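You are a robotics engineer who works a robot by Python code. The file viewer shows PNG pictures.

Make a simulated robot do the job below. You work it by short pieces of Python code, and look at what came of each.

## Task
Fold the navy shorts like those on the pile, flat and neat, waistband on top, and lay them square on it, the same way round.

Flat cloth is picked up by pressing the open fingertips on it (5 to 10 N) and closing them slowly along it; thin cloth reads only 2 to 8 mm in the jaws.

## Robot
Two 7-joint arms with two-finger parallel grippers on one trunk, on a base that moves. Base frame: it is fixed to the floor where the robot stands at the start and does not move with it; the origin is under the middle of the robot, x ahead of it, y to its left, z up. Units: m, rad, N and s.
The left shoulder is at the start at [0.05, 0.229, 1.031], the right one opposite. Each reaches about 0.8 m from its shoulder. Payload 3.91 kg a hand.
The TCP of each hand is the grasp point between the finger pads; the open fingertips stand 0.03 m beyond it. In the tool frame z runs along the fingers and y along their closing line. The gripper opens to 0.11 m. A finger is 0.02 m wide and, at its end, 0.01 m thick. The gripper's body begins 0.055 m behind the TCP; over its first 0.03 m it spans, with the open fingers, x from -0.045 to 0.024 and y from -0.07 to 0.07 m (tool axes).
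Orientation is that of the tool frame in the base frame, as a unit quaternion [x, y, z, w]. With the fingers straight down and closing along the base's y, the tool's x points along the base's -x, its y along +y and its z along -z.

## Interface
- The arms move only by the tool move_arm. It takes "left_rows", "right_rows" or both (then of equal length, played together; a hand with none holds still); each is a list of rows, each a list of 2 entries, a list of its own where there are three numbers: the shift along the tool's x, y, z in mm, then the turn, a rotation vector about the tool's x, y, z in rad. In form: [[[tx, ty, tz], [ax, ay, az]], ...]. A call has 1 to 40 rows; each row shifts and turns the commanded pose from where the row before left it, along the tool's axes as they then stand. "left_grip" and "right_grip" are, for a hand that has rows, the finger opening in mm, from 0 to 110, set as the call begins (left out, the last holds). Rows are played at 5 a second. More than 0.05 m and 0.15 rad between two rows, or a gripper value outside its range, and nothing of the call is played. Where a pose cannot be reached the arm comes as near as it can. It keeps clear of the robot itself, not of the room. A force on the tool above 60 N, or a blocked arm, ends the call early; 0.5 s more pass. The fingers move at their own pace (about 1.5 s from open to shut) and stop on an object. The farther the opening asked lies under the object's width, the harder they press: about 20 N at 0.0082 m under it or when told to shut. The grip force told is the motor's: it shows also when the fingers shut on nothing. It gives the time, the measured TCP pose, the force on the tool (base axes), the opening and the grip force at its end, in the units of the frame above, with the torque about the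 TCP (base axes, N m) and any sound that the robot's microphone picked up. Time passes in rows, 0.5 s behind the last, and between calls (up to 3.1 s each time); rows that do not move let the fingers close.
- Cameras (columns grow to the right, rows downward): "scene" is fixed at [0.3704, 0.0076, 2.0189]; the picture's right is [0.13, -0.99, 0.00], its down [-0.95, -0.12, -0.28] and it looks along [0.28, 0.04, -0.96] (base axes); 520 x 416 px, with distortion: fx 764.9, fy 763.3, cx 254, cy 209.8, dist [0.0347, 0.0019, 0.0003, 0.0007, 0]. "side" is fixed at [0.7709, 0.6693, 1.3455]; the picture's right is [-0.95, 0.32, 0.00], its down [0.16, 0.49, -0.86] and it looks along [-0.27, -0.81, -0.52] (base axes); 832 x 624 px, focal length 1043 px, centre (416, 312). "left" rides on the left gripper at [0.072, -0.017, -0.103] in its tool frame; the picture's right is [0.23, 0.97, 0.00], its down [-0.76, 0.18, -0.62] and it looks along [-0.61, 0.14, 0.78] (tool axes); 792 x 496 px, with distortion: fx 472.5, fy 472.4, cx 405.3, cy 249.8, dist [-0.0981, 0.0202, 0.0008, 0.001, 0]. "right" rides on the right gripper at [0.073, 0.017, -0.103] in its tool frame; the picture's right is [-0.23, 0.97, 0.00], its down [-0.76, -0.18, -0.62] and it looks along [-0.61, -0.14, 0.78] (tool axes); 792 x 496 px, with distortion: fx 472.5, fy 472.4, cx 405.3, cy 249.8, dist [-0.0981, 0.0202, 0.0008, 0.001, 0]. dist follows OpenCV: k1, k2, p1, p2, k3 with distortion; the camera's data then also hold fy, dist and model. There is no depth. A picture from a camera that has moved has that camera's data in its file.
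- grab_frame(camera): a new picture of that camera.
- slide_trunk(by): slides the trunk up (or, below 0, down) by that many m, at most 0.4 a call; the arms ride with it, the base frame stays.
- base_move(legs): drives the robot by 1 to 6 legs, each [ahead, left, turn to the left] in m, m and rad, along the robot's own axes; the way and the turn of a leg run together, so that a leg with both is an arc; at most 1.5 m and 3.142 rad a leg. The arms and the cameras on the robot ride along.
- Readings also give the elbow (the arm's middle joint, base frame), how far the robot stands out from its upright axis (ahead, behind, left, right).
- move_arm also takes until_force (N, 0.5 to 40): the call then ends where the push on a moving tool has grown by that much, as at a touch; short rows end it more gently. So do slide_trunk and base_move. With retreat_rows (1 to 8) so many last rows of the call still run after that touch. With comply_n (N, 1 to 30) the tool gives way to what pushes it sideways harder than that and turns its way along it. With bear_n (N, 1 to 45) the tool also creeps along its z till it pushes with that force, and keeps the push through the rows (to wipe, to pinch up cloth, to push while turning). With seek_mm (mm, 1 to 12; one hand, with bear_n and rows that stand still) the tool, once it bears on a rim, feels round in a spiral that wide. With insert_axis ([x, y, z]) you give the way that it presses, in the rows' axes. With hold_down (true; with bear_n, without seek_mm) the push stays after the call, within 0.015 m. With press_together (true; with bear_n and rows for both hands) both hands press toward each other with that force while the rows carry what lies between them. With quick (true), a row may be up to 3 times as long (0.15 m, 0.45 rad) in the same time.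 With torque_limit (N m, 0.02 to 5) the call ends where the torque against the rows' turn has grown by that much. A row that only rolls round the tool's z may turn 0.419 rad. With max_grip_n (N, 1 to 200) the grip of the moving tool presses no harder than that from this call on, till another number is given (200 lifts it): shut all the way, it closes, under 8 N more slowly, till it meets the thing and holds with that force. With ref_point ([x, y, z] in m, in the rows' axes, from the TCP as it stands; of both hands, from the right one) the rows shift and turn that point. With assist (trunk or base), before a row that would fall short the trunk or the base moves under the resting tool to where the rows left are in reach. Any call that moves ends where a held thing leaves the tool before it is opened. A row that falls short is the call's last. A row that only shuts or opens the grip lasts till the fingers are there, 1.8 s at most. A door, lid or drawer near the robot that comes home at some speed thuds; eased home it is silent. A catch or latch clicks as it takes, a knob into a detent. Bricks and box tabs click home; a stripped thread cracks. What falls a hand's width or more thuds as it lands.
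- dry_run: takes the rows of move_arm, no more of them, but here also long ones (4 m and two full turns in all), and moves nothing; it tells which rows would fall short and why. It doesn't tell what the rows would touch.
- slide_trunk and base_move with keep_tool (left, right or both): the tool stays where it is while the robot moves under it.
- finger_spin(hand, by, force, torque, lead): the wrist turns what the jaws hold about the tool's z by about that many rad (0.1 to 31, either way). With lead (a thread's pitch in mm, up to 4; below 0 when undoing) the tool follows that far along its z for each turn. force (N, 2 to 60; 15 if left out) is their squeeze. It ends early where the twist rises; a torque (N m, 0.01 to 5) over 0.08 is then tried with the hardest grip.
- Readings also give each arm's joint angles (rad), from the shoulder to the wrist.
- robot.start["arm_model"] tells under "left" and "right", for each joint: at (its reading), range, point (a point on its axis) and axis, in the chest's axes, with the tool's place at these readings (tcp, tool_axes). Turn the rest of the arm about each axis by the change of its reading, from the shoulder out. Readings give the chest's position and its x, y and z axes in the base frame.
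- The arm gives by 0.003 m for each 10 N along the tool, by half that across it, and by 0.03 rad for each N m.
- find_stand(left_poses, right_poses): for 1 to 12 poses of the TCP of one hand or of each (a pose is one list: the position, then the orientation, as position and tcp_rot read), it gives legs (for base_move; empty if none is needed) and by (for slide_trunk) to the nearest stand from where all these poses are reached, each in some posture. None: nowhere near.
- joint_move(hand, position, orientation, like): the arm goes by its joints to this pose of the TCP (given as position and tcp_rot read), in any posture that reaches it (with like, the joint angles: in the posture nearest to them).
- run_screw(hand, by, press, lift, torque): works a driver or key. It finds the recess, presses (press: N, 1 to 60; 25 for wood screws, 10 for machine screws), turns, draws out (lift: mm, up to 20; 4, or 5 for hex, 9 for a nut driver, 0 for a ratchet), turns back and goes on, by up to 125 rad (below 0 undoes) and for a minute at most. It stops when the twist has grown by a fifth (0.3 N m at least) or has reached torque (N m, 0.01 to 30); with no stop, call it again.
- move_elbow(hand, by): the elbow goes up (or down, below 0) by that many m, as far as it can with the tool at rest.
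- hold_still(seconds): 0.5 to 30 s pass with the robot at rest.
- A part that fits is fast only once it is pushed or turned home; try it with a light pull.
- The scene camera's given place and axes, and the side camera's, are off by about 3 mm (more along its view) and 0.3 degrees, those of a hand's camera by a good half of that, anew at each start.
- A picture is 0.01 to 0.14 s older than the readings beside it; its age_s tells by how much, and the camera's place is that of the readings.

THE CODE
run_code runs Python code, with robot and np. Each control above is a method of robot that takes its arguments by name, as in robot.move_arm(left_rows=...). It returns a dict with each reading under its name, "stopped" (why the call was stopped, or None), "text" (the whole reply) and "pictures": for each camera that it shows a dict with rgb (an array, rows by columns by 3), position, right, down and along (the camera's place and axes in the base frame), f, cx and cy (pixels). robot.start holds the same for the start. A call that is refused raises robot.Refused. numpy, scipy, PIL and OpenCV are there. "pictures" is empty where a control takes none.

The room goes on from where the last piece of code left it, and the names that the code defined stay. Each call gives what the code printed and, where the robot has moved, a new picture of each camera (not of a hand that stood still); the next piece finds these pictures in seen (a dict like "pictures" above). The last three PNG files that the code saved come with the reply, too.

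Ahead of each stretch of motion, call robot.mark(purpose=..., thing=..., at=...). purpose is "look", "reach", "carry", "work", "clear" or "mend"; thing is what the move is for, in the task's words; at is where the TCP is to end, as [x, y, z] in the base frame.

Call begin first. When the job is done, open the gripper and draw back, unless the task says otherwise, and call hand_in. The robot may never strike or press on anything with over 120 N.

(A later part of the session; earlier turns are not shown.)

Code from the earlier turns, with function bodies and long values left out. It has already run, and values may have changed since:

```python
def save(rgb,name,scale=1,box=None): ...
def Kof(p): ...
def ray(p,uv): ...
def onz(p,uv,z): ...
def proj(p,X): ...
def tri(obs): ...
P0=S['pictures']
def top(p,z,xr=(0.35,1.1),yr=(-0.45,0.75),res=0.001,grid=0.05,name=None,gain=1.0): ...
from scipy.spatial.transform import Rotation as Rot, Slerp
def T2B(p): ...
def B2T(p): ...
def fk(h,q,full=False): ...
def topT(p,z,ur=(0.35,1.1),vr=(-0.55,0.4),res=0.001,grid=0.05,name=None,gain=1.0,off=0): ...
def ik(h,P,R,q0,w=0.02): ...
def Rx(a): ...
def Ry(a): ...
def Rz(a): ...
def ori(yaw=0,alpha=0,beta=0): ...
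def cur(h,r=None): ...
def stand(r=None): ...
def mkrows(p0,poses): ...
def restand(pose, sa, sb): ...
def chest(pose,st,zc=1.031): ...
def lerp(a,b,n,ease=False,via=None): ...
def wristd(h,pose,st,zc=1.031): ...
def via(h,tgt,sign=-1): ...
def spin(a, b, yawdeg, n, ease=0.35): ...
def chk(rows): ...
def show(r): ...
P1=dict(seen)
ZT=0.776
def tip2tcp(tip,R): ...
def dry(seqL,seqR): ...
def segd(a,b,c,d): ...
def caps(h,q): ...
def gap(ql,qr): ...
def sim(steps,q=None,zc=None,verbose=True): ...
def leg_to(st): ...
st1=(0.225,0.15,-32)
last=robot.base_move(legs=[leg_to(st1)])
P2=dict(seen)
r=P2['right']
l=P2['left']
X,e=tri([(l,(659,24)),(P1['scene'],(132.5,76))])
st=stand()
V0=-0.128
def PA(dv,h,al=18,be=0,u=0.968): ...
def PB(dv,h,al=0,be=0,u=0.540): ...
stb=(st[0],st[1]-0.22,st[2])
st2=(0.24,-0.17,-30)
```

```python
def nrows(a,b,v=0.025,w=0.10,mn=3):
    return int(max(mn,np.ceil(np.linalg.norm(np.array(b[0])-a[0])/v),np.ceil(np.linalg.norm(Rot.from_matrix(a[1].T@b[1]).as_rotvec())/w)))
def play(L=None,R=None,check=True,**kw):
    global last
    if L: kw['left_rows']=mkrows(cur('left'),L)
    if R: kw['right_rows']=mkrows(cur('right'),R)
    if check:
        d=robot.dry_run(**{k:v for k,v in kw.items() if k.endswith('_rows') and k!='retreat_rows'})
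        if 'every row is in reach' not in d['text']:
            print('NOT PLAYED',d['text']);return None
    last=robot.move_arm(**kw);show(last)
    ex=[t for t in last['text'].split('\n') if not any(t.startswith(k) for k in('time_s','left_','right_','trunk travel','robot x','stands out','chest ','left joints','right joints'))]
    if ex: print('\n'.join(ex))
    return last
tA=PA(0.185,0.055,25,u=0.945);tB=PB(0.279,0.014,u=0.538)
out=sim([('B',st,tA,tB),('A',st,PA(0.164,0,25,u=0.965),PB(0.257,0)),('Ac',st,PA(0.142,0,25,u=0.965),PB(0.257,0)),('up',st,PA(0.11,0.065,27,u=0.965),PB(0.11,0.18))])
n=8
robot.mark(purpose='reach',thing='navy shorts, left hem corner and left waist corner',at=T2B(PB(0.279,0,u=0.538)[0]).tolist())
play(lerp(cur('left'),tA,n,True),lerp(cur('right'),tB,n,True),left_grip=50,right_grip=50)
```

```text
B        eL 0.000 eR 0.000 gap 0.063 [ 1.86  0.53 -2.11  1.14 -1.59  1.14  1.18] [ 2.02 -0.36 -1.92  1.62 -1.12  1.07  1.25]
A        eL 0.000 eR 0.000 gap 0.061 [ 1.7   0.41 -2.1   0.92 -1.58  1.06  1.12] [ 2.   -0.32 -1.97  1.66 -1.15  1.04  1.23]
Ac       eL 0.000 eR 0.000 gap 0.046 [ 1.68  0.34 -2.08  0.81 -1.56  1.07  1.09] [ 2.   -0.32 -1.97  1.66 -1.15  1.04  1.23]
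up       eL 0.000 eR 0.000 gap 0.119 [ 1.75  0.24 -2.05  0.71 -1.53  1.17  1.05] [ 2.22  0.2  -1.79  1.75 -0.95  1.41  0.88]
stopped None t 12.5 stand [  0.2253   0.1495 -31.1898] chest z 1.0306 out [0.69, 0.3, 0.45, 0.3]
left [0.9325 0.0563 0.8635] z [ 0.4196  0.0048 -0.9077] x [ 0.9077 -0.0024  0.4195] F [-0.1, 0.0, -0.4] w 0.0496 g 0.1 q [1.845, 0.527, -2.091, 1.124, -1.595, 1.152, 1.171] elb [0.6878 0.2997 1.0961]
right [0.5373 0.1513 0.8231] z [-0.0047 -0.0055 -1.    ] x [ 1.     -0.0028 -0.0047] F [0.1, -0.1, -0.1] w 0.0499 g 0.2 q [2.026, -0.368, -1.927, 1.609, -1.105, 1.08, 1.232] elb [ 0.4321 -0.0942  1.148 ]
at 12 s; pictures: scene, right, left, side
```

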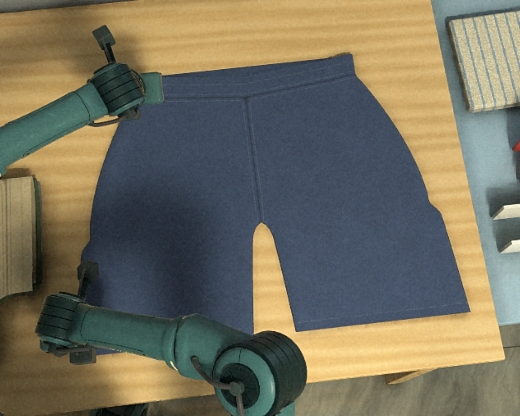

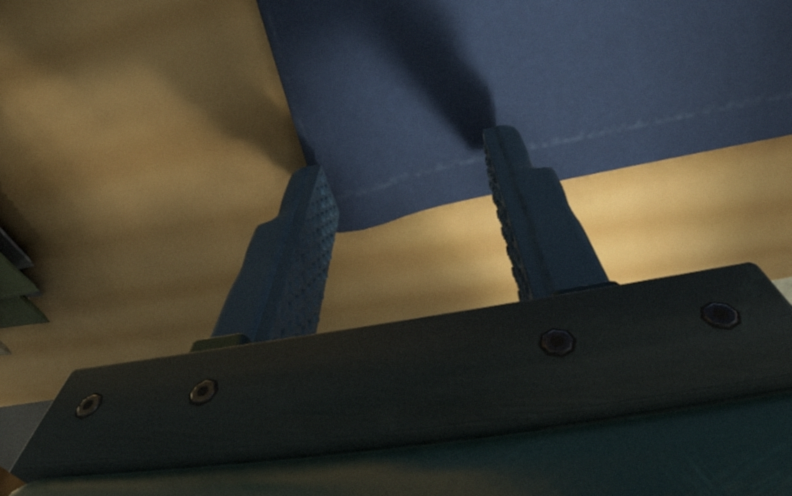

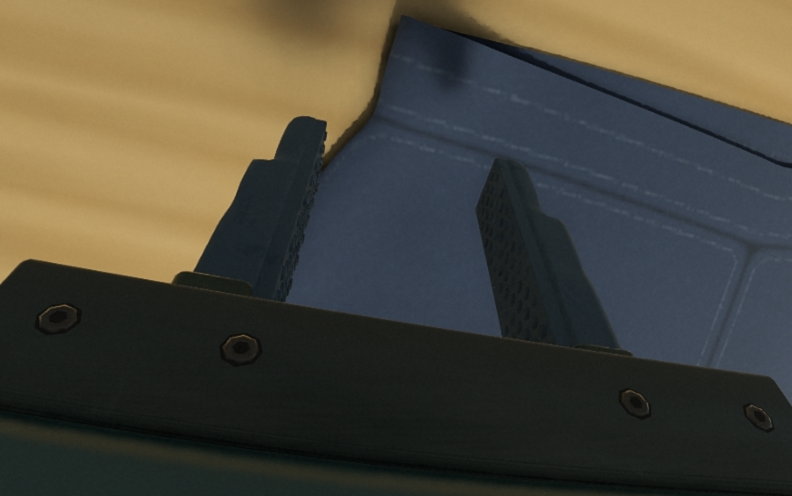

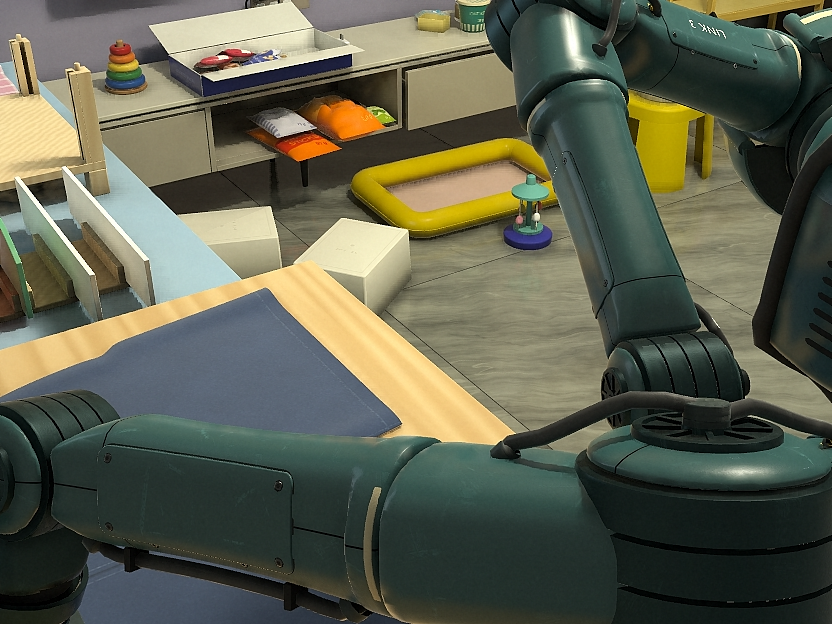

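```python
P3=dict(seen)
for nme,a,b in[('wL top',(659,24),(402,16)),('seam end',(623,84),(372,117)),('front/back split',(713,56),(449,33))]:
    X,e=tri([(P2['left'],a),(P3['left'],b)]);print(nme,B2T(X),e)
print('centre',B2T(onz(P3['left'],(752,250),0.781)))
print('edge',B2T(onz(P3['right'],(299,140),0.784)),B2T(onz(P3['right'],(440,206),0.781)))
c=cur('right');t=(c[0]+np.array([0,-0.003,-0.008]),ori())
robot.mark(purpose='reach',thing='navy shorts, left hem corner',at=T2B([0.538,0.148,0.81]).tolist())
play(R=lerp(c,t,2)+[t]*8,bear_n=7)
```

```text
wL top [1.0031 0.0665 0.7843] [0.0002, 0.0002]
seam end [0.9625 0.0707 0.7831] [0.0012, 0.0012]
front/back split [0.9896 0.0516 0.8255] [0.0019, 0.0019]
centre [ 0.9404 -0.1304  0.781 ]
edge [0.5514 0.1824 0.784 ] [0.5131 0.1426 0.781 ]
stopped None t 14.6 stand [  0.2253   0.1495 -31.1898] chest z 1.0306 out [0.69, 0.3, 0.45, 0.3]
left [0.9319 0.0566 0.8639] z [ 0.4211  0.0026 -0.907 ] x [ 0.907  -0.0019  0.4211] F [-0.2, -0.1, -0.3] w 0.0496 g 0.1 q [1.847, 0.529, -2.091, 1.127, -1.595, 1.15, 1.173] elb [0.6882 0.3005 1.0961]
right [0.5376 0.1485 0.8108] z [ 0.0042  0.0015 -1.    ] x [ 1.     -0.0028  0.0042] F [-0.5, 0.0, 7.1] w 0.0498 g 0.0 q [2.011, -0.37, -1.955, 1.621, -1.131, 1.042, 1.244] elb [ 0.434  -0.0947  1.1439]
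at 15 s; pictures: scene, right, side
```

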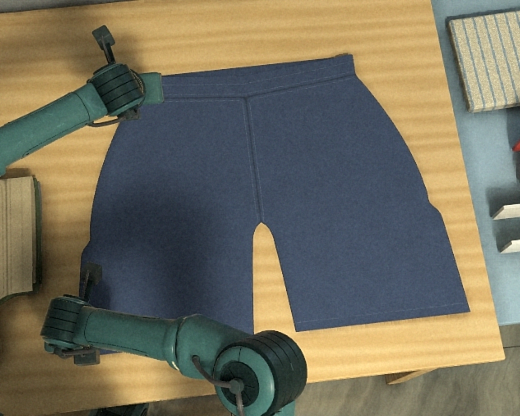

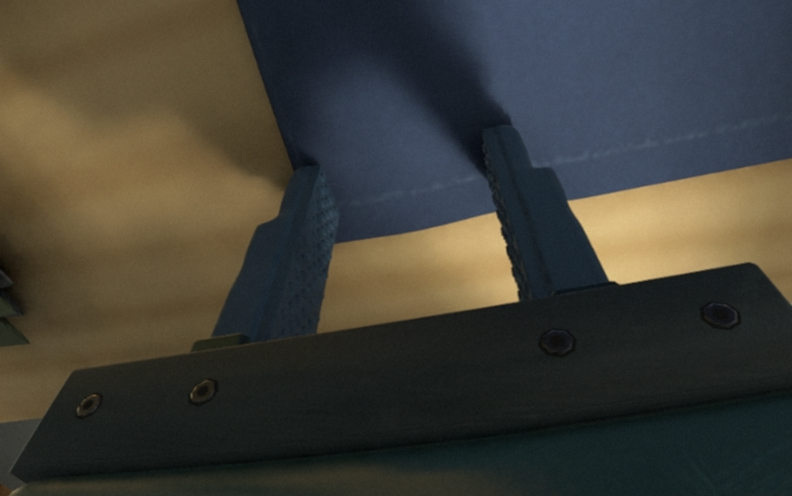

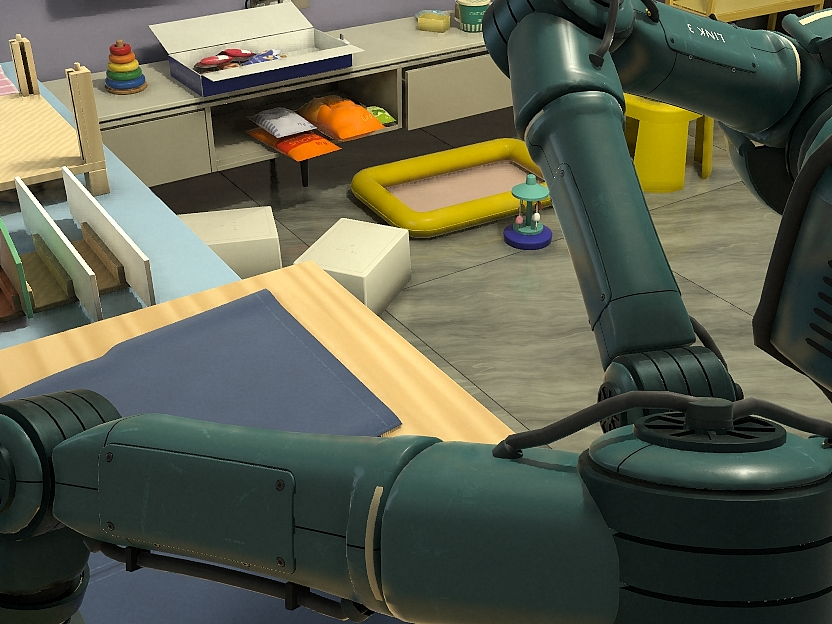

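```python
robot.mark(purpose='work',thing='navy shorts, pinch the left hem corner',at=T2B([0.538,0.127,0.811]).tolist())
rows=[[[0,y,0],[0,0,0]] for y in (6,5,4.5,3.5,2,0,0,0,0)]
last=robot.move_arm(right_rows=rows,right_grip=0,bear_n=7,max_grip_n=25);show(last);print(last['text'][-300:])
```

```text
stopped None t 16.6 stand [  0.2253   0.1495 -31.1898] chest z 1.0306 out [0.69, 0.3, 0.45, 0.3]
left [0.932  0.0566 0.8638] z [ 0.4211  0.0026 -0.907 ] x [ 0.907  -0.0019  0.4211] F [0.0, 0.0, -0.4] w 0.0496 g 0.0 q [1.847, 0.529, -2.091, 1.127, -1.595, 1.15, 1.173] elb [0.6882 0.3005 1.0961]
right [0.5383 0.1276 0.8111] z [ 0.0047  0.0055 -1.    ] x [ 1.     -0.0028  0.0047] F [-0.4, 1.3, 4.9] w 0.0114 g 20.3 q [2.012, -0.311, -1.972, 1.667, -1.143, 1.028, 1.223] elb [ 0.4303 -0.1134  1.1469]
a turn about the tool's z of: [1.047, -4.189]
trunk travel left (down, up): [-0.251, 0.252]
robot x, y, heading: [0.1838, 0.1983, -0.307]
stands out: [0.69, 0.3, 0.45, 0.3]
chest position: [0.1805, 0.1993, 1.0306]
chest axes: [[0.9515, -0.3077, 0.0004], [0.3077, 0.9515, 0.0], [-0.0004, 0.0001, 1.0]]
at 17 s; pictures: scene, right, side
```

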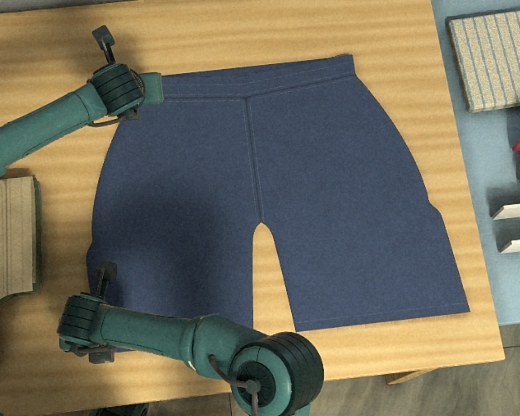

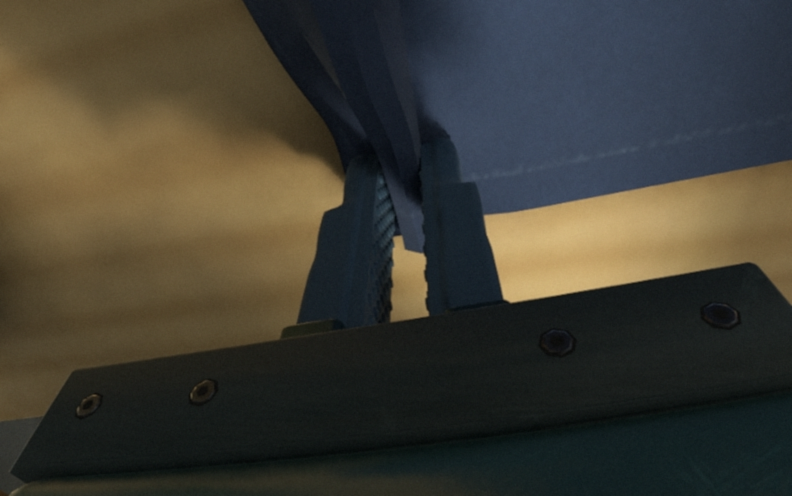

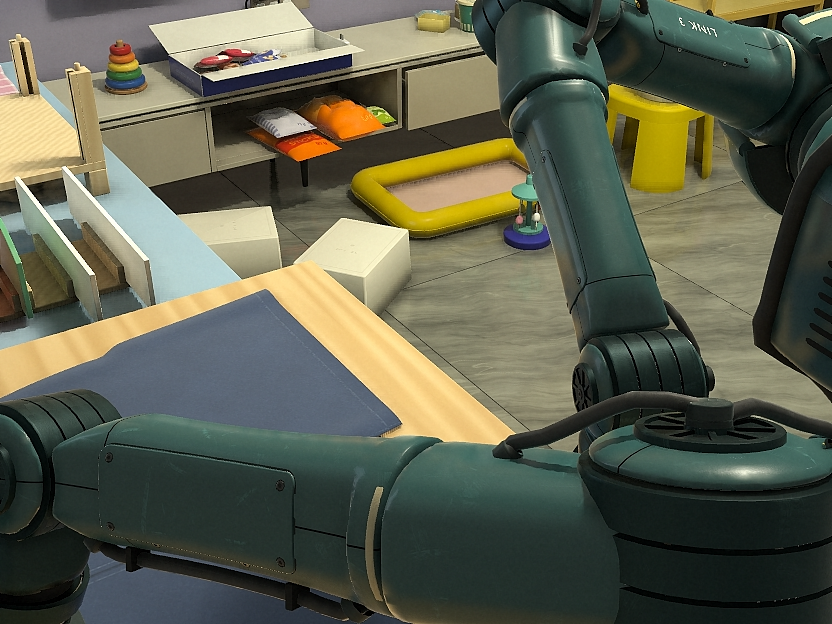

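```python
t=tip2tcp([0.968,0.032,0.797],ori(0,25))
robot.mark(purpose='reach',thing='navy shorts, left waist corner',at=T2B(tip2tcp([0.972,0.032,0.785],ori(0,25))[0]).tolist())
play(L=lerp(cur('left'),t,5,True))
t=(cur('left')[0]+0.004*cur('left')[1][:,2],cur('left')[1])
last=robot.move_arm(left_rows=[[[0,0,3],[0,0,0]]]+[[[0,0,0],[0,0,0]]]*8,bear_n=7);show(last)
```

```text
stopped None t 18.1 stand [  0.2253   0.1495 -31.1898] chest z 1.0306 out [0.72, 0.3, 0.41, 0.3]
left [0.9547 0.0328 0.8244] z [ 0.4259 -0.0054 -0.9048] x [0.9048 0.0021 0.4259] F [0.1, -0.1, -0.2] w 0.0496 g 0.0 q [1.714, 0.41, -2.07, 0.89, -1.58, 1.084, 1.093] elb [0.6883 0.2603 1.0631]
right [0.5383 0.1276 0.8111] z [ 0.0047  0.0055 -1.    ] x [ 1.     -0.0028  0.0047] F [-0.4, 1.3, 5.2] w 0.0114 g 20.0 q [2.012, -0.311, -1.972, 1.667, -1.143, 1.028, 1.223] elb [ 0.4303 -0.1134  1.1469]
stopped None t 20.0 stand [  0.2253   0.1495 -31.1898] chest z 1.0305 out [0.73, 0.3, 0.4, 0.3]
left [0.9624 0.0316 0.812 ] z [ 0.4294 -0.0058 -0.9031] x [0.9031 0.0022 0.4294] F [-2.9, -0.4, 6.8] w 0.0498 g 0.2 q [1.672, 0.384, -2.061, 0.815, -1.573, 1.063, 1.056] elb [0.6874 0.2515 1.0508]
right [0.5382 0.1275 0.8111] z [ 0.0067  0.0052 -1.    ] x [ 1.     -0.0028  0.0067] F [0.6, 1.6, 4.9] w 0.0114 g 19.8 q [2.011, -0.311, -1.974, 1.667, -1.145, 1.028, 1.225] elb [ 0.4303 -0.1134  1.1469]
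at 20 s; pictures: scene, left, side
```

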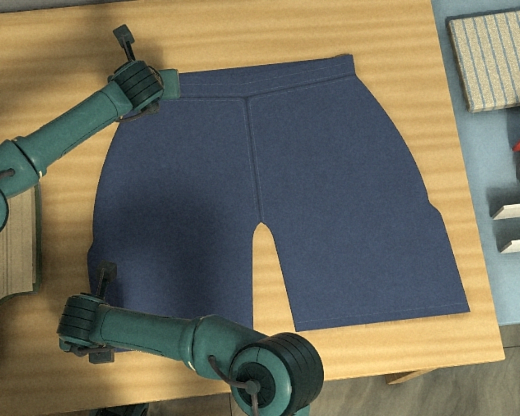

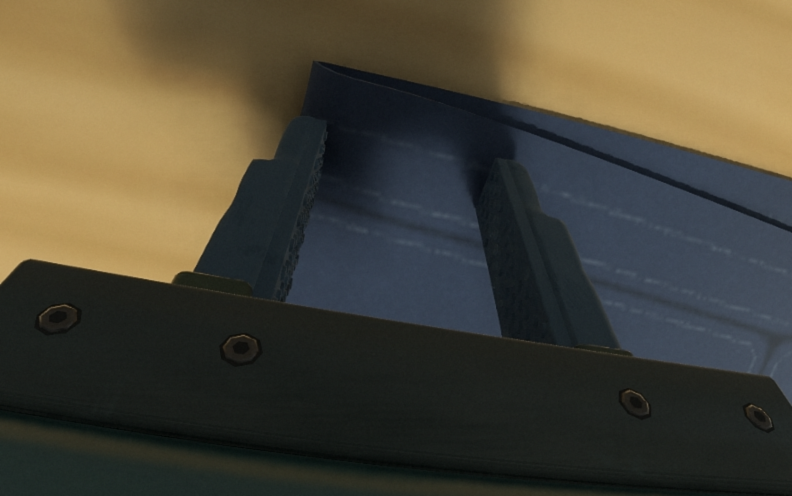

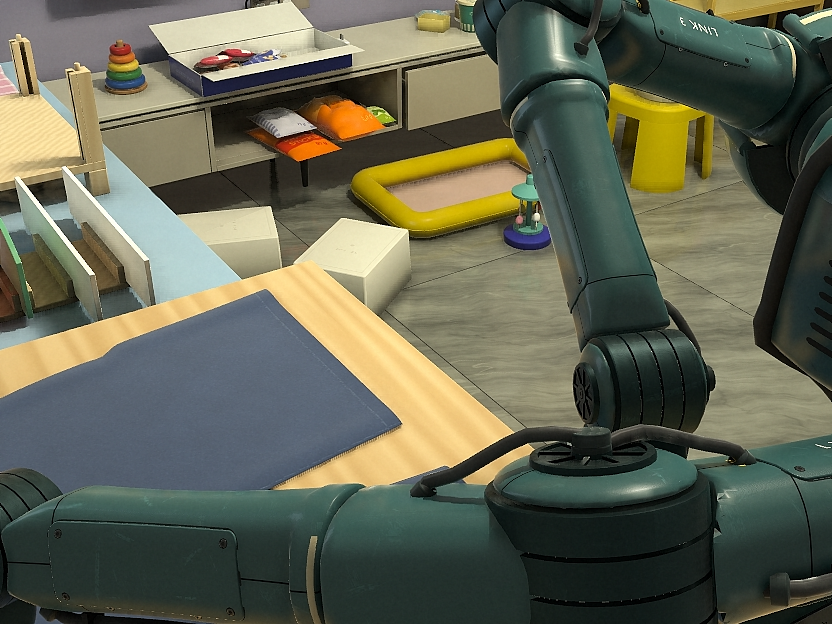

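```python
robot.mark(purpose='work',thing='navy shorts, pinch the left waist corner',at=T2B([0.962,0.012,0.812]).tolist())
rows=[[[0,y,0],[0,0,0]] for y in (5.5,5,4,3,1.5,0,0,0,0)]
last=robot.move_arm(left_rows=rows,left_grip=0,bear_n=7,max_grip_n=25);show(last)
im=topT(robot.grab_frame(camera='scene')['pictures']['scene'],0.783,ur=(0.4,1.15),vr=(-0.55,0.35),name='t1.png')
```

```text
stopped None t 22.0 stand [  0.2253   0.1495 -31.1898] chest z 1.0305 out [0.73, 0.3, 0.38, 0.3]
left [0.9626 0.0136 0.8123] z [ 0.4276 -0.0056 -0.9039] x [0.904  0.0022 0.4276] F [-3.4, 1.3, 7.1] w 0.0094 g 19.7 q [1.648, 0.316, -2.044, 0.716, -1.557, 1.077, 1.025] elb [0.6824 0.231  1.044 ]
right [0.5383 0.1274 0.8112] z [ 0.0064  0.0033 -1.    ] x [ 1.     -0.0028  0.0064] F [0.9, 0.9, 4.4] w 0.0114 g 20.3 q [2.012, -0.311, -1.974, 1.667, -1.145, 1.028, 1.223] elb [ 0.4303 -0.1134  1.1469]
at 22 s; pictures: scene, left, side, t1.png
```

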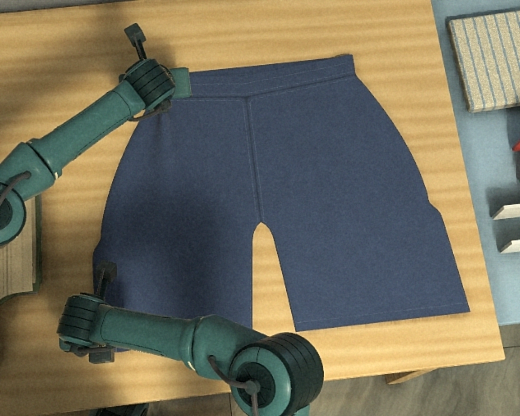

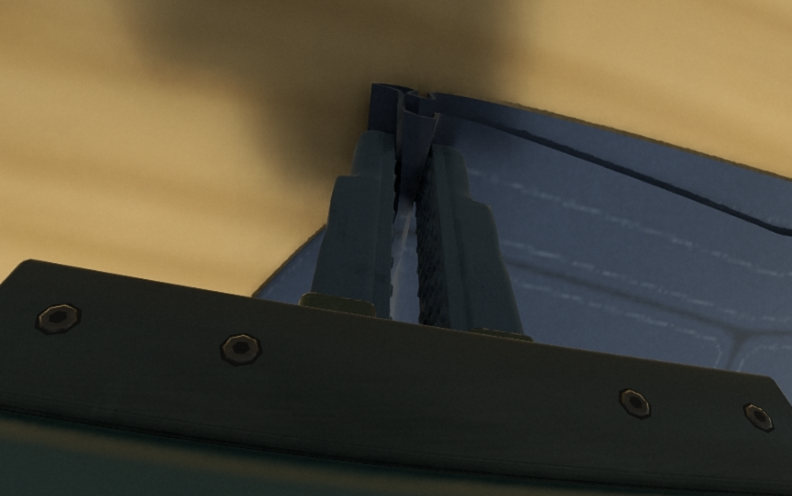

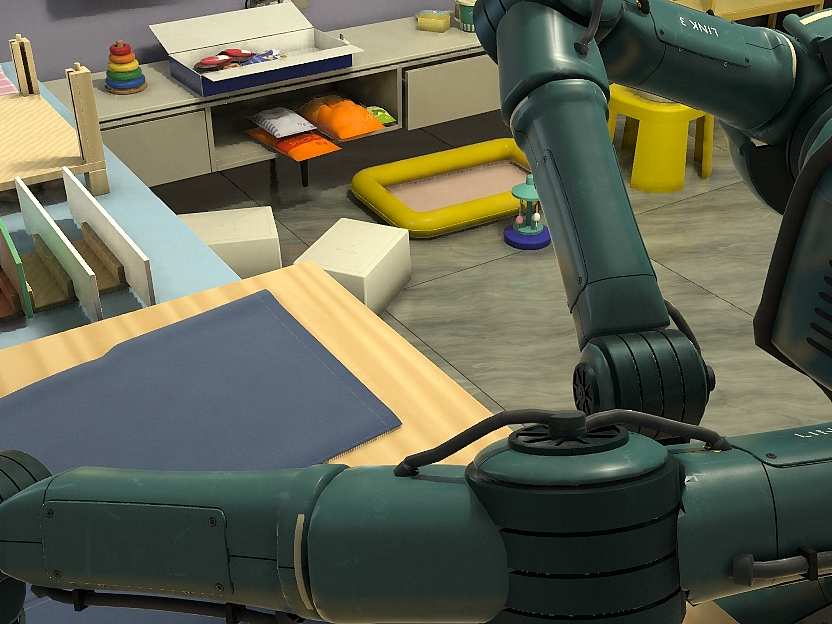

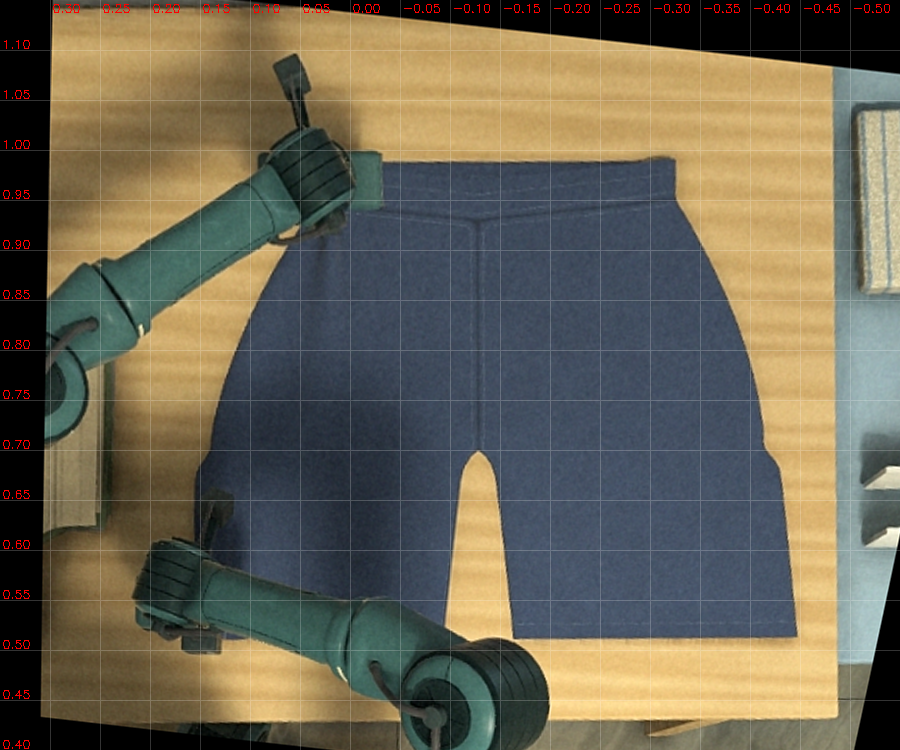

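```python
def tip(h): 
    P,R=cur(h);return P+0.03*R[:,2]
print(tip('left'),tip('right'))
def PA(dv,h,al=25,be=0,u=0.975): return tip2tcp([u,V0+dv,0.785+h],ori(0,al,be))
def PB(dv,h,al=0,be=0,u=0.5385): return tip2tcp([u,V0+dv,0.781+h],ori(0,al,be))
from scipy.interpolate import PchipInterpolator as Pc
def curve(F,keys,n,ease=0.5):
    keys=np.array(keys,float);s=np.linspace(0,1,len(keys));f=Pc(s,keys,axis=0)
    ts=np.arange(1,n+1)/n;ts=(1-ease)*ts+ease*(3*ts**2-2*ts**3)
    return [F(*f(t)) for t in ts]
n=14
L=curve(PA,[(0.1414,0,25,0),(0.135,0.02,26,0),(0.122,0.043,28,0),(0.105,0.065,30,0)],n)
R=curve(PB,[(0.2555,0,0,0),(0.228,0.055,0,0),(0.18,0.118,0,0),(0.112,0.18,0,5)],n)
st=stand()
print(wristd('left',L[-1],st))
o=sim([('%d'%i,st,L[i],R[i]) for i in (1,4,7,10,13)])
robot.mark(purpose='work',thing='navy shorts, fold the left leg onto the right',at=T2B(PB(-0.25,0.02,0,45)[0]).tolist())
play(L,R)
```

```text
[0.9754 0.0135 0.7852] [0.5385 0.1275 0.7812]
0.5884235230529445
1        eL 0.000 eR 0.000 gap 0.044 [ 1.66  0.31 -2.04  0.73 -1.56  1.09  1.03] [ 2.04 -0.28 -1.95  1.69 -1.12  1.06  1.22]
4        eL 0.000 eR 0.000 gap 0.060 [ 1.68  0.3  -2.04  0.74 -1.56  1.11  1.04] [ 2.09 -0.18 -1.89  1.73 -1.08  1.12  1.17]
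7        eL 0.000 eR 0.000 gap 0.066 [ 1.71  0.28 -2.05  0.73 -1.57  1.12  1.06] [ 2.16 -0.04 -1.83  1.76 -1.02  1.22  1.08]
10       eL 0.000 eR 0.000 gap 0.091 [ 1.73  0.25 -2.05  0.71 -1.58  1.14  1.06] [ 2.19  0.12 -1.79  1.77 -0.96  1.32  0.97]
13       eL 0.000 eR 0.000 gap 0.123 [ 1.74  0.22 -2.05  0.68 -1.58  1.14  1.06] [ 2.2   0.26 -1.77  1.76 -0.92  1.38  0.86]
stopped None t 25.4 stand [  0.2253   0.1495 -31.1898] chest z 1.0307 out [0.75, 0.3, 0.35, 0.34]
left [ 0.9598 -0.0233  0.8726] z [ 0.4946 -0.0013 -0.8691] x [ 0.8691 -0.0027  0.4946] F [-1.7, -0.5, -0.5] w 0.0091 g 19.8 q [1.724, 0.216, -2.035, 0.648, -1.576, 1.145, 1.038] elb [0.6705 0.2028 1.0679]
right [ 0.5396 -0.019   0.988 ] z [-0.0043  0.0849 -0.9964] x [ 1.      0.0075 -0.0036] F [1.2, 0.4, -0.9] w 0.0109 g 20.1 q [2.178, 0.244, -1.763, 1.745, -0.935, 1.391, 0.841] elb [ 0.3325 -0.25    1.202 ]
at 26 s; pictures: scene, right, left, side
```

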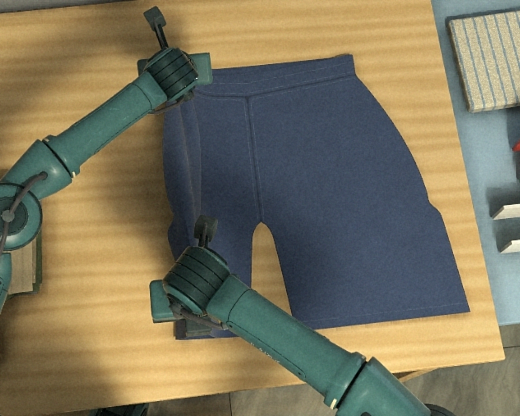

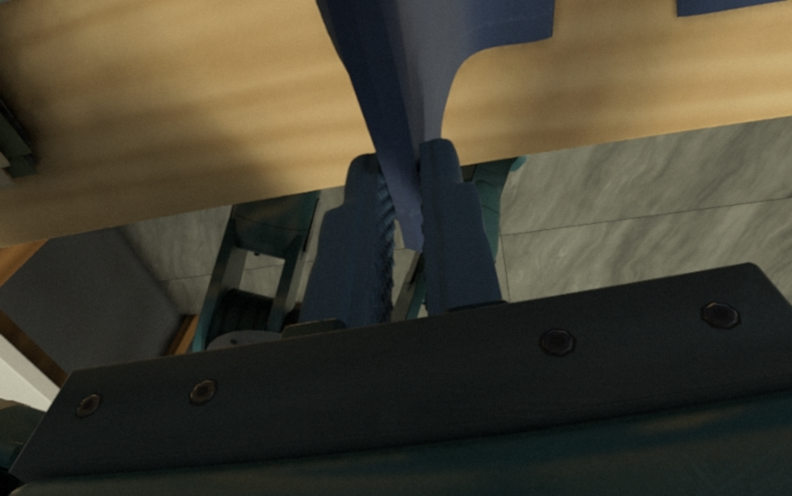

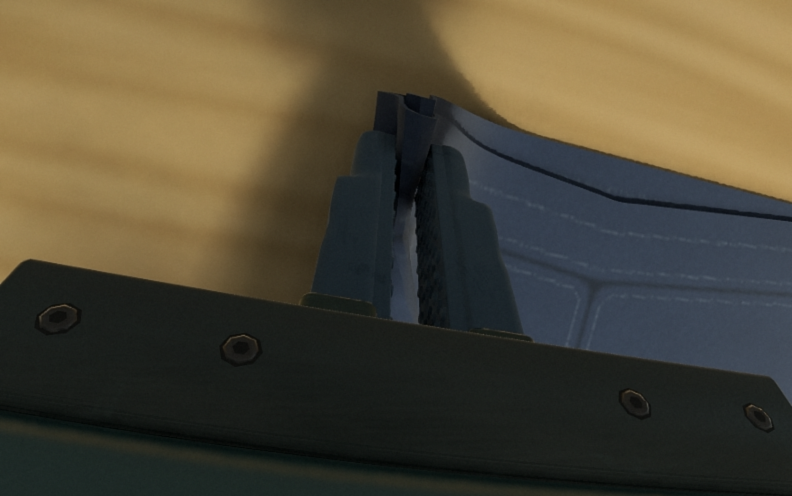

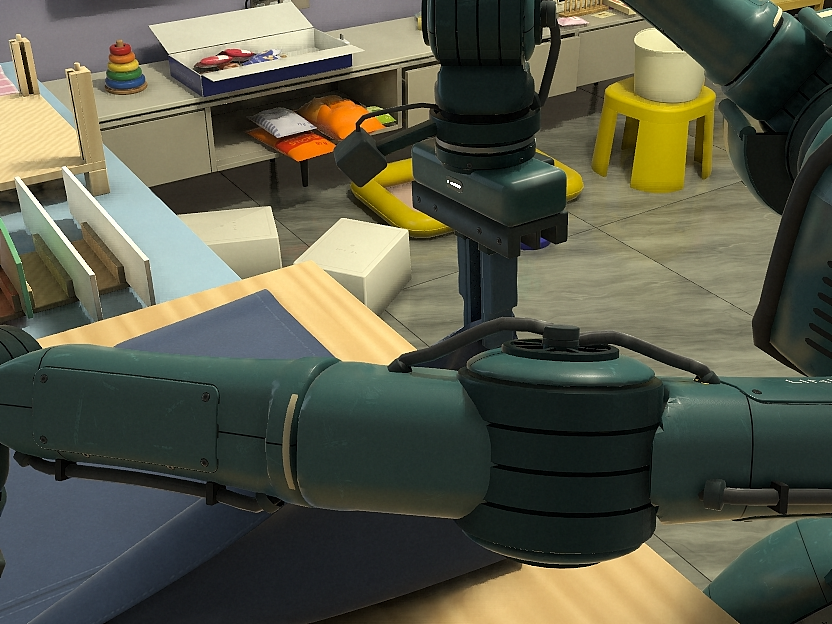

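```python
for uv in[(372,316),(411,285),(282,270),(527,248)]: print(B2T(onz(P0['side'],uv,0)))
st=stand();stb=(st[0],st[1]-0.195,st[2])
robot.mark(purpose='work',thing='navy shorts, fold the left leg onto the right',at=T2B(PB(-0.25,0.02,0,45)[0]).tolist())
last=robot.base_move(legs=[leg_to(stb)]);show(last);print(tip('left'),tip('right'))
```

```text
[-0.1796 -1.4634  0.    ]
[-0.3441 -1.5442  0.    ]
[-0.0945 -1.7972  0.    ]
[-0.7277 -1.5493  0.    ]
stopped None t 28.8 stand [  0.2199  -0.0447 -31.4763] chest z 1.0305 out [0.75, 0.3, 0.35, 0.34]
left [ 0.9589 -0.2189  0.872 ] z [ 0.4929 -0.0011 -0.8701] x [ 0.8701 -0.0027  0.4929] F [-1.4, -0.3, -0.3] w 0.0091 g 19.7 q [1.724, 0.216, -2.035, 0.648, -1.576, 1.145, 1.038] elb [0.6694 0.0068 1.068 ]
right [ 0.5386 -0.2149  0.9879] z [-0.0043  0.0849 -0.9964] x [ 1.      0.0075 -0.0036] F [1.3, 0.3, -0.5] w 0.0109 g 20.0 q [2.178, 0.244, -1.763, 1.747, -0.935, 1.391, 0.843] elb [ 0.3313 -0.4462  1.2019]
[ 0.9737 -0.219   0.8459] [ 0.5384 -0.2123  0.958 ]
at 29 s; pictures: scene, right, left, side
```

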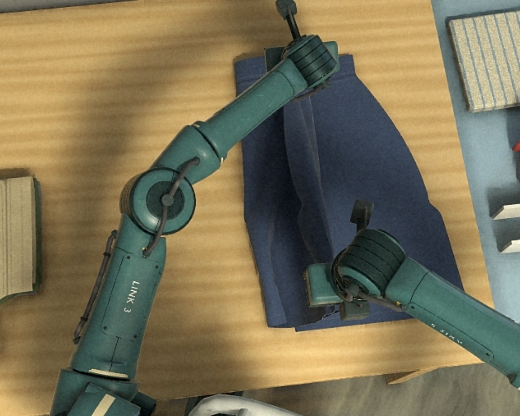

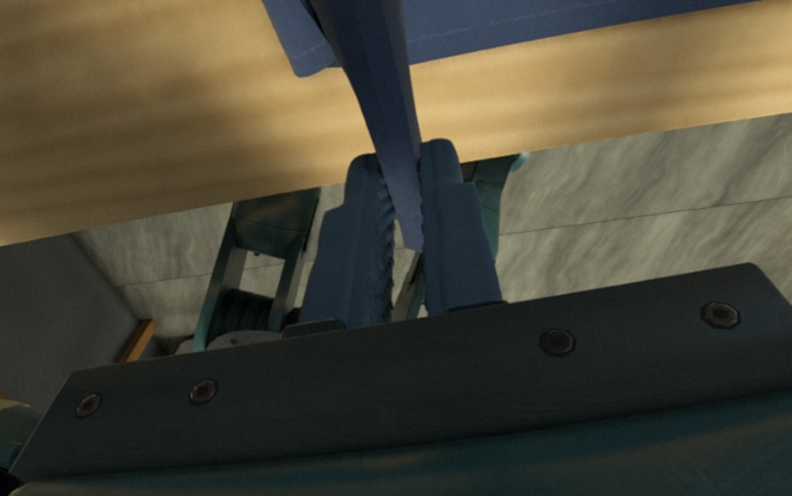

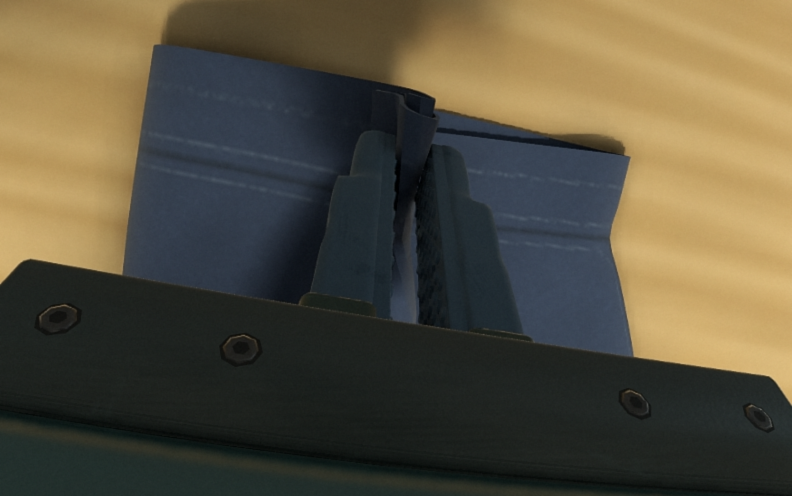

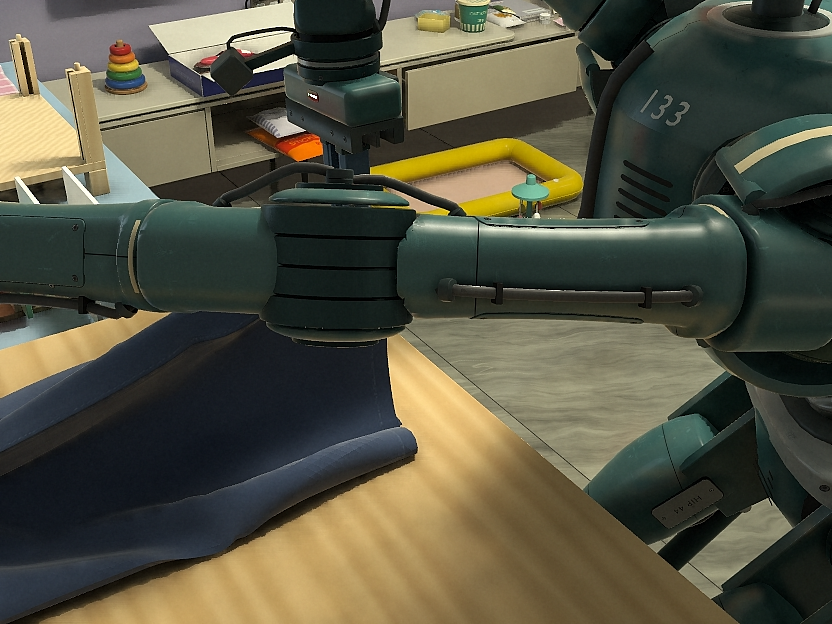

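```python
P4=dict(seen)
topT(P4['scene'],0.783,ur=(0.42,1.08),vr=(-0.52,0.05),res=0.0007,name='t1.png',gain=1.8,off=15)
save(np.clip(np.asarray(P4['side']['rgb']).astype(float)*2,0,255),'a.png',2.2,(0,300,480,624))
save(np.clip(np.asarray(P4['right']['rgb']).astype(float)*2,0,255),'b.png',3,(220,0,560,180))
X,e=tri([(P4['right'],(298,76)),(P4['side'],(417,452)),(P4['scene'],(268,326))]);print(B2T(X),e)
print('waist R corner',B2T(onz(P4['left'],(629,157),0.785)),'fold',B2T(onz(P4['left'],(155,46),0.80)))
```

```text
[ 0.5275 -0.1225  0.7828] [0.0022, 0.0051, 0.0032]
waist R corner [ 1.0035 -0.3289  0.785 ] fold [ 1.0039 -0.1171  0.8   ]
at 29 s; pictures: t1.png, a.png, b.png
```

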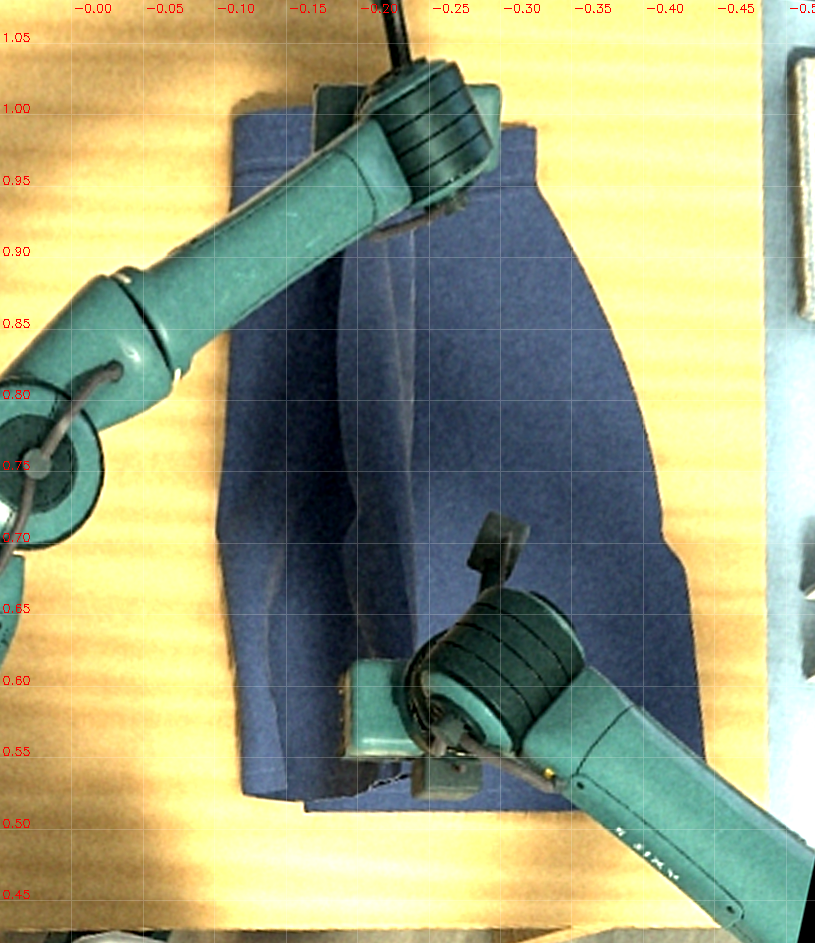

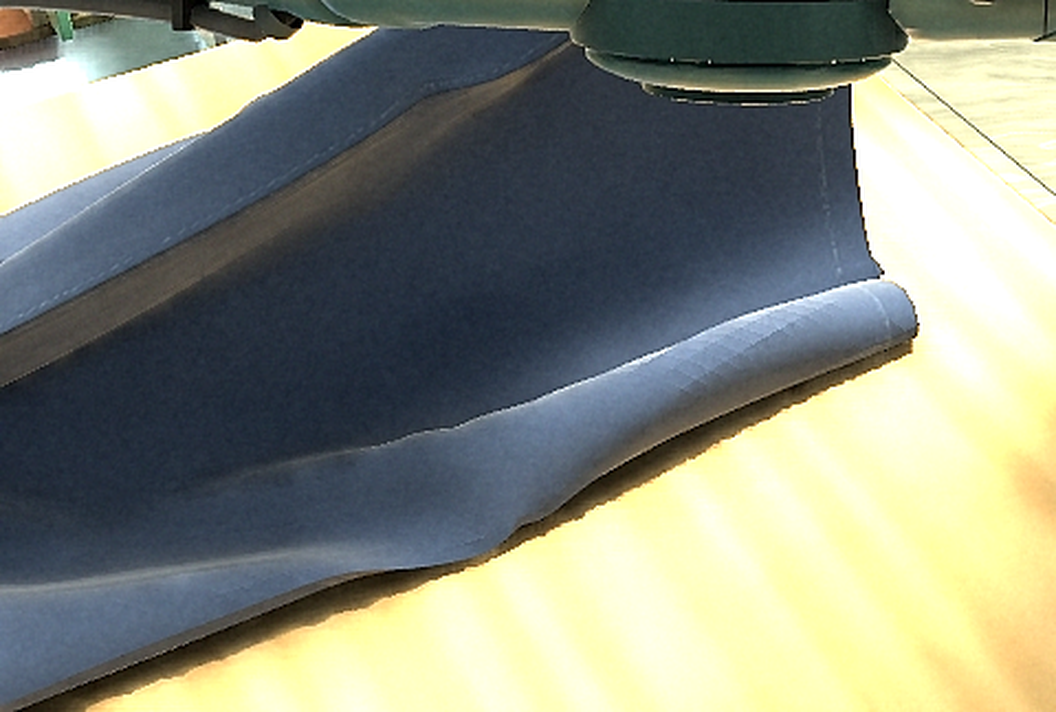

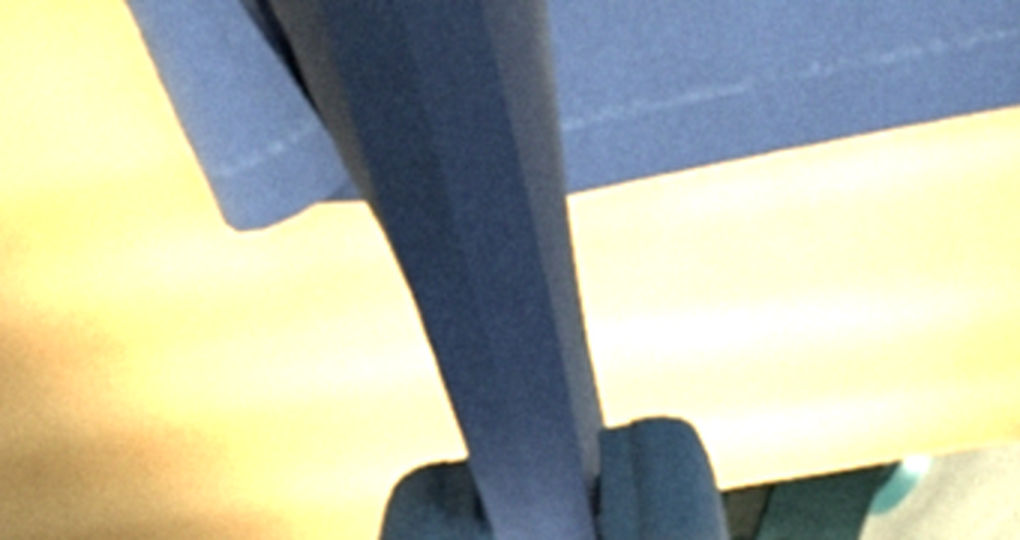

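```python
st=stand();st2=np.array([0.235,-0.16,-33.0])
steps=[('k%d'%i,st+(st2-st)*i/4,cur('left'),cur('right')) for i in range(1,5)]
n=14
dA=tip('left')[1]-V0;dB=tip('right')[1]-V0
L=curve(PA,[(dA,0.061,30,0),(-0.105,0.05,29,3),(-0.119,0.033,27,6),(-0.128,0.017,25,8)],n)
R=curve(PB,[(dB,0.177,0,5),(-0.152,0.135,0,10),(-0.208,0.078,0,12),(-0.245,0.019,0,10)],n)
steps+=[('%d'%i,st2,L[i],R[i]) for i in (3,7,10,13)]
steps+=[('sweep',st2,PA(-0.22,0.015,30,0),PB(-0.34,0.012))]
o=sim(steps)
print(wristd('left',PA(-0.22,0.015,30,0),st2),wristd('right',tip2tcp([0.725,-0.39,0.785],ori(90)),st2))
if max(max(x[1].values()) for x in o[:-1])<0.002 and min(x[2] for x in o)>0.03:
    last=robot.base_move(legs=[leg_to(st2)],keep_tool='both');show(last);print(tip('left'),tip('right'));print(last['text'][-200:])
```

```text
k1       eL 0.000 eR 0.000 gap 0.124 [ 1.78  0.35 -2.06  0.85 -1.61  1.13  1.11] [ 2.19  0.17 -1.74  1.73 -0.92  1.37  0.89]
k2       eL 0.000 eR 0.000 gap 0.118 [ 1.82  0.47 -2.09  1.02 -1.64  1.12  1.17] [ 2.2   0.1  -1.72  1.72 -0.9   1.35  0.95]
k3       eL 0.000 eR 0.000 gap 0.107 [ 1.86  0.58 -2.11  1.16 -1.68  1.11  1.2 ] [ 2.21  0.02 -1.7   1.7  -0.89  1.34  0.99]
k4       eL 0.000 eR 0.000 gap 0.091 [ 1.9   0.68 -2.13  1.27 -1.71  1.11  1.22] [ 2.23 -0.06 -1.68  1.67 -0.87  1.32  1.03]
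3        eL 0.000 eR 0.000 gap 0.141 [ 1.88  0.62 -2.14  1.21 -1.7   1.12  1.21] [ 2.15  0.12 -1.74  1.8  -0.94  1.24  0.97]
7        eL 0.000 eR 0.000 gap 0.191 [ 1.82  0.53 -2.13  1.09 -1.66  1.16  1.17] [ 2.03  0.29 -1.86  1.89 -1.05  1.15  0.86]
10       eL 0.000 eR 0.000 gap 0.208 [ 1.78  0.47 -2.12  1.   -1.64  1.18  1.13] [ 1.96  0.35 -1.95  1.9  -1.14  1.09  0.8 ]
13       eL 0.000 eR 0.000 gap 0.218 [ 1.75  0.44 -2.12  0.95 -1.62  1.19  1.1 ] [ 1.92  0.35 -2.01  1.9  -1.2   1.06  0.79]
sweep    eL 0.000 eR 0.000 gap 0.208 [ 1.67  0.24 -2.08  0.73 -1.63  1.08  1.17] [ 1.97  0.45 -2.12  1.86 -1.3   1.14  0.68]
0.5837897410366528 0.5734786647958493
stopped None t 32.6 stand [  0.2369  -0.1573 -32.9087] chest z 1.0304 out [0.66, 0.3, 0.49, 0.3]
left [ 0.9592 -0.2183  0.8716] z [ 0.4929 -0.0011 -0.8701] x [ 0.8701 -0.0027  0.4929] F [-0.9, -0.1, -0.7] w 0.0091 g 20.3 q [1.897, 0.688, -2.119, 1.279, -1.723, 1.115, 1.227] elb [0.7052 0.028  1.101 ]
right [ 0.5397 -0.2139  0.9878] z [-0.0046  0.081  -0.9967] x [ 1.      0.0056 -0.0042] F [0.6, 0.0, -0.7] w 0.0109 g 19.8 q [2.224, -0.059, -1.667, 1.669, -0.88, 1.33, 1.045] elb [ 0.3815 -0.4812  1.2161]
[ 0.974  -0.2183  0.8455] [ 0.5396 -0.2115  0.9579]
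ading: [0.2673, -0.0972, -0.337]
stands out: [0.66, 0.3, 0.49, 0.3]
chest position: [0.2679, -0.0996, 1.0304]
chest axes: [[0.9431, -0.3325, 0.0002], [0.3325, 0.9431, -0.0001], [-0.0002, 0.0002, 1.0]]
at 33 s; pictures: scene, side
```

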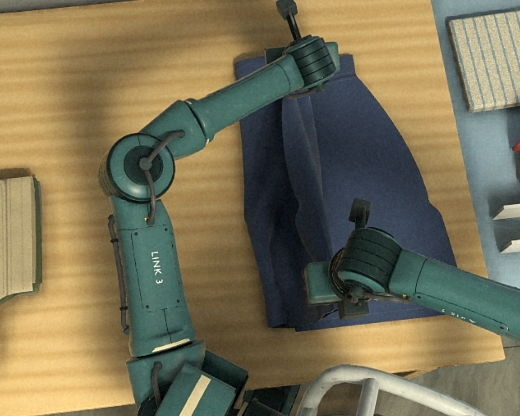

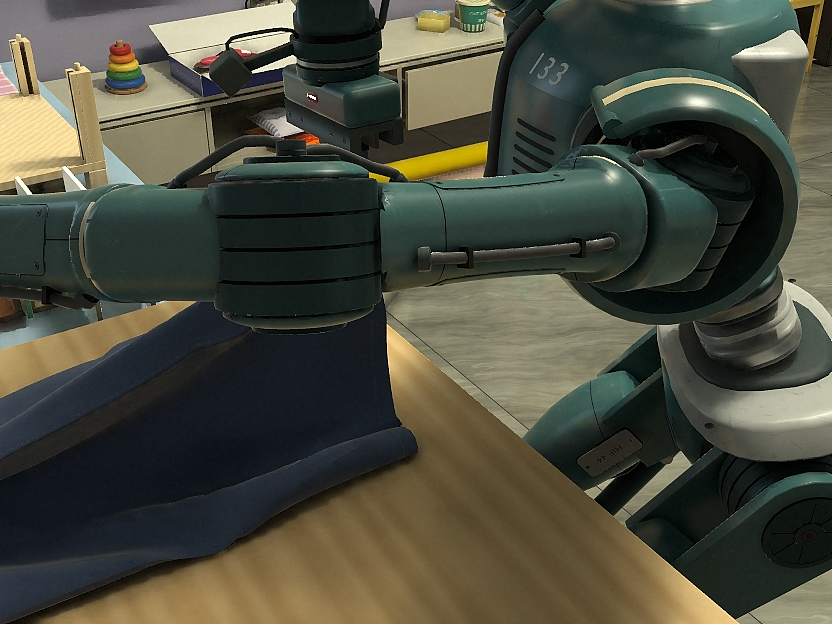

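```python
dA=tip('left')[1]-V0;dB=tip('right')[1]-V0
n=16
L=curve(PA,[(dA,0.0605,29.5,0),(-0.104,0.052,29,3),(-0.118,0.036,27,6),(-0.128,0.018,25,8)],n)
R=curve(PB,[(dB,0.177,0,5),(-0.152,0.138,0,10),(-0.208,0.082,0,12),(-0.245,0.021,0,10)],n)
robot.mark(purpose='work',thing='navy shorts, fold the left leg onto the right',at=T2B(R[-1][0]).tolist())
play(L,R);print(tip('left'),tip('right'))
def tops(name='t1.png',ur=(0.42,1.08),vr=(-0.52,0.05),z=0.787):
    p=robot.grab_frame(camera='scene')['pictures']['scene'];topT(p,z,ur=ur,vr=vr,res=0.0007,name=name,gain=1.8,off=15);return p
tops()
```

```text
stopped None t 36.8 stand [  0.2369  -0.1573 -32.9087] chest z 1.0308 out [0.7, 0.3, 0.42, 0.39]
left [ 0.9614 -0.2605  0.8295] z [ 0.4238  0.1254 -0.8971] x [ 0.9058 -0.0594  0.4196] F [-1.6, -0.7, -0.5] w 0.0091 g 19.6 q [1.749, 0.449, -2.103, 0.965, -1.637, 1.204, 1.112] elb [ 0.7071 -0.0506  1.0721]
right [ 0.5388 -0.3783  0.8307] z [ 0.0024  0.1742 -0.9847] x [1.     0.0039 0.0031] F [1.2, 1.0, -0.2] w 0.0106 g 20.0 q [1.913, 0.365, -1.991, 1.908, -1.22, 1.068, 0.799] elb [ 0.3399 -0.6111  1.1229]
[ 0.9741 -0.2567  0.8026] [ 0.5388 -0.3731  0.8012]
at 37 s; pictures: scene, right, left, side, t1.png
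```

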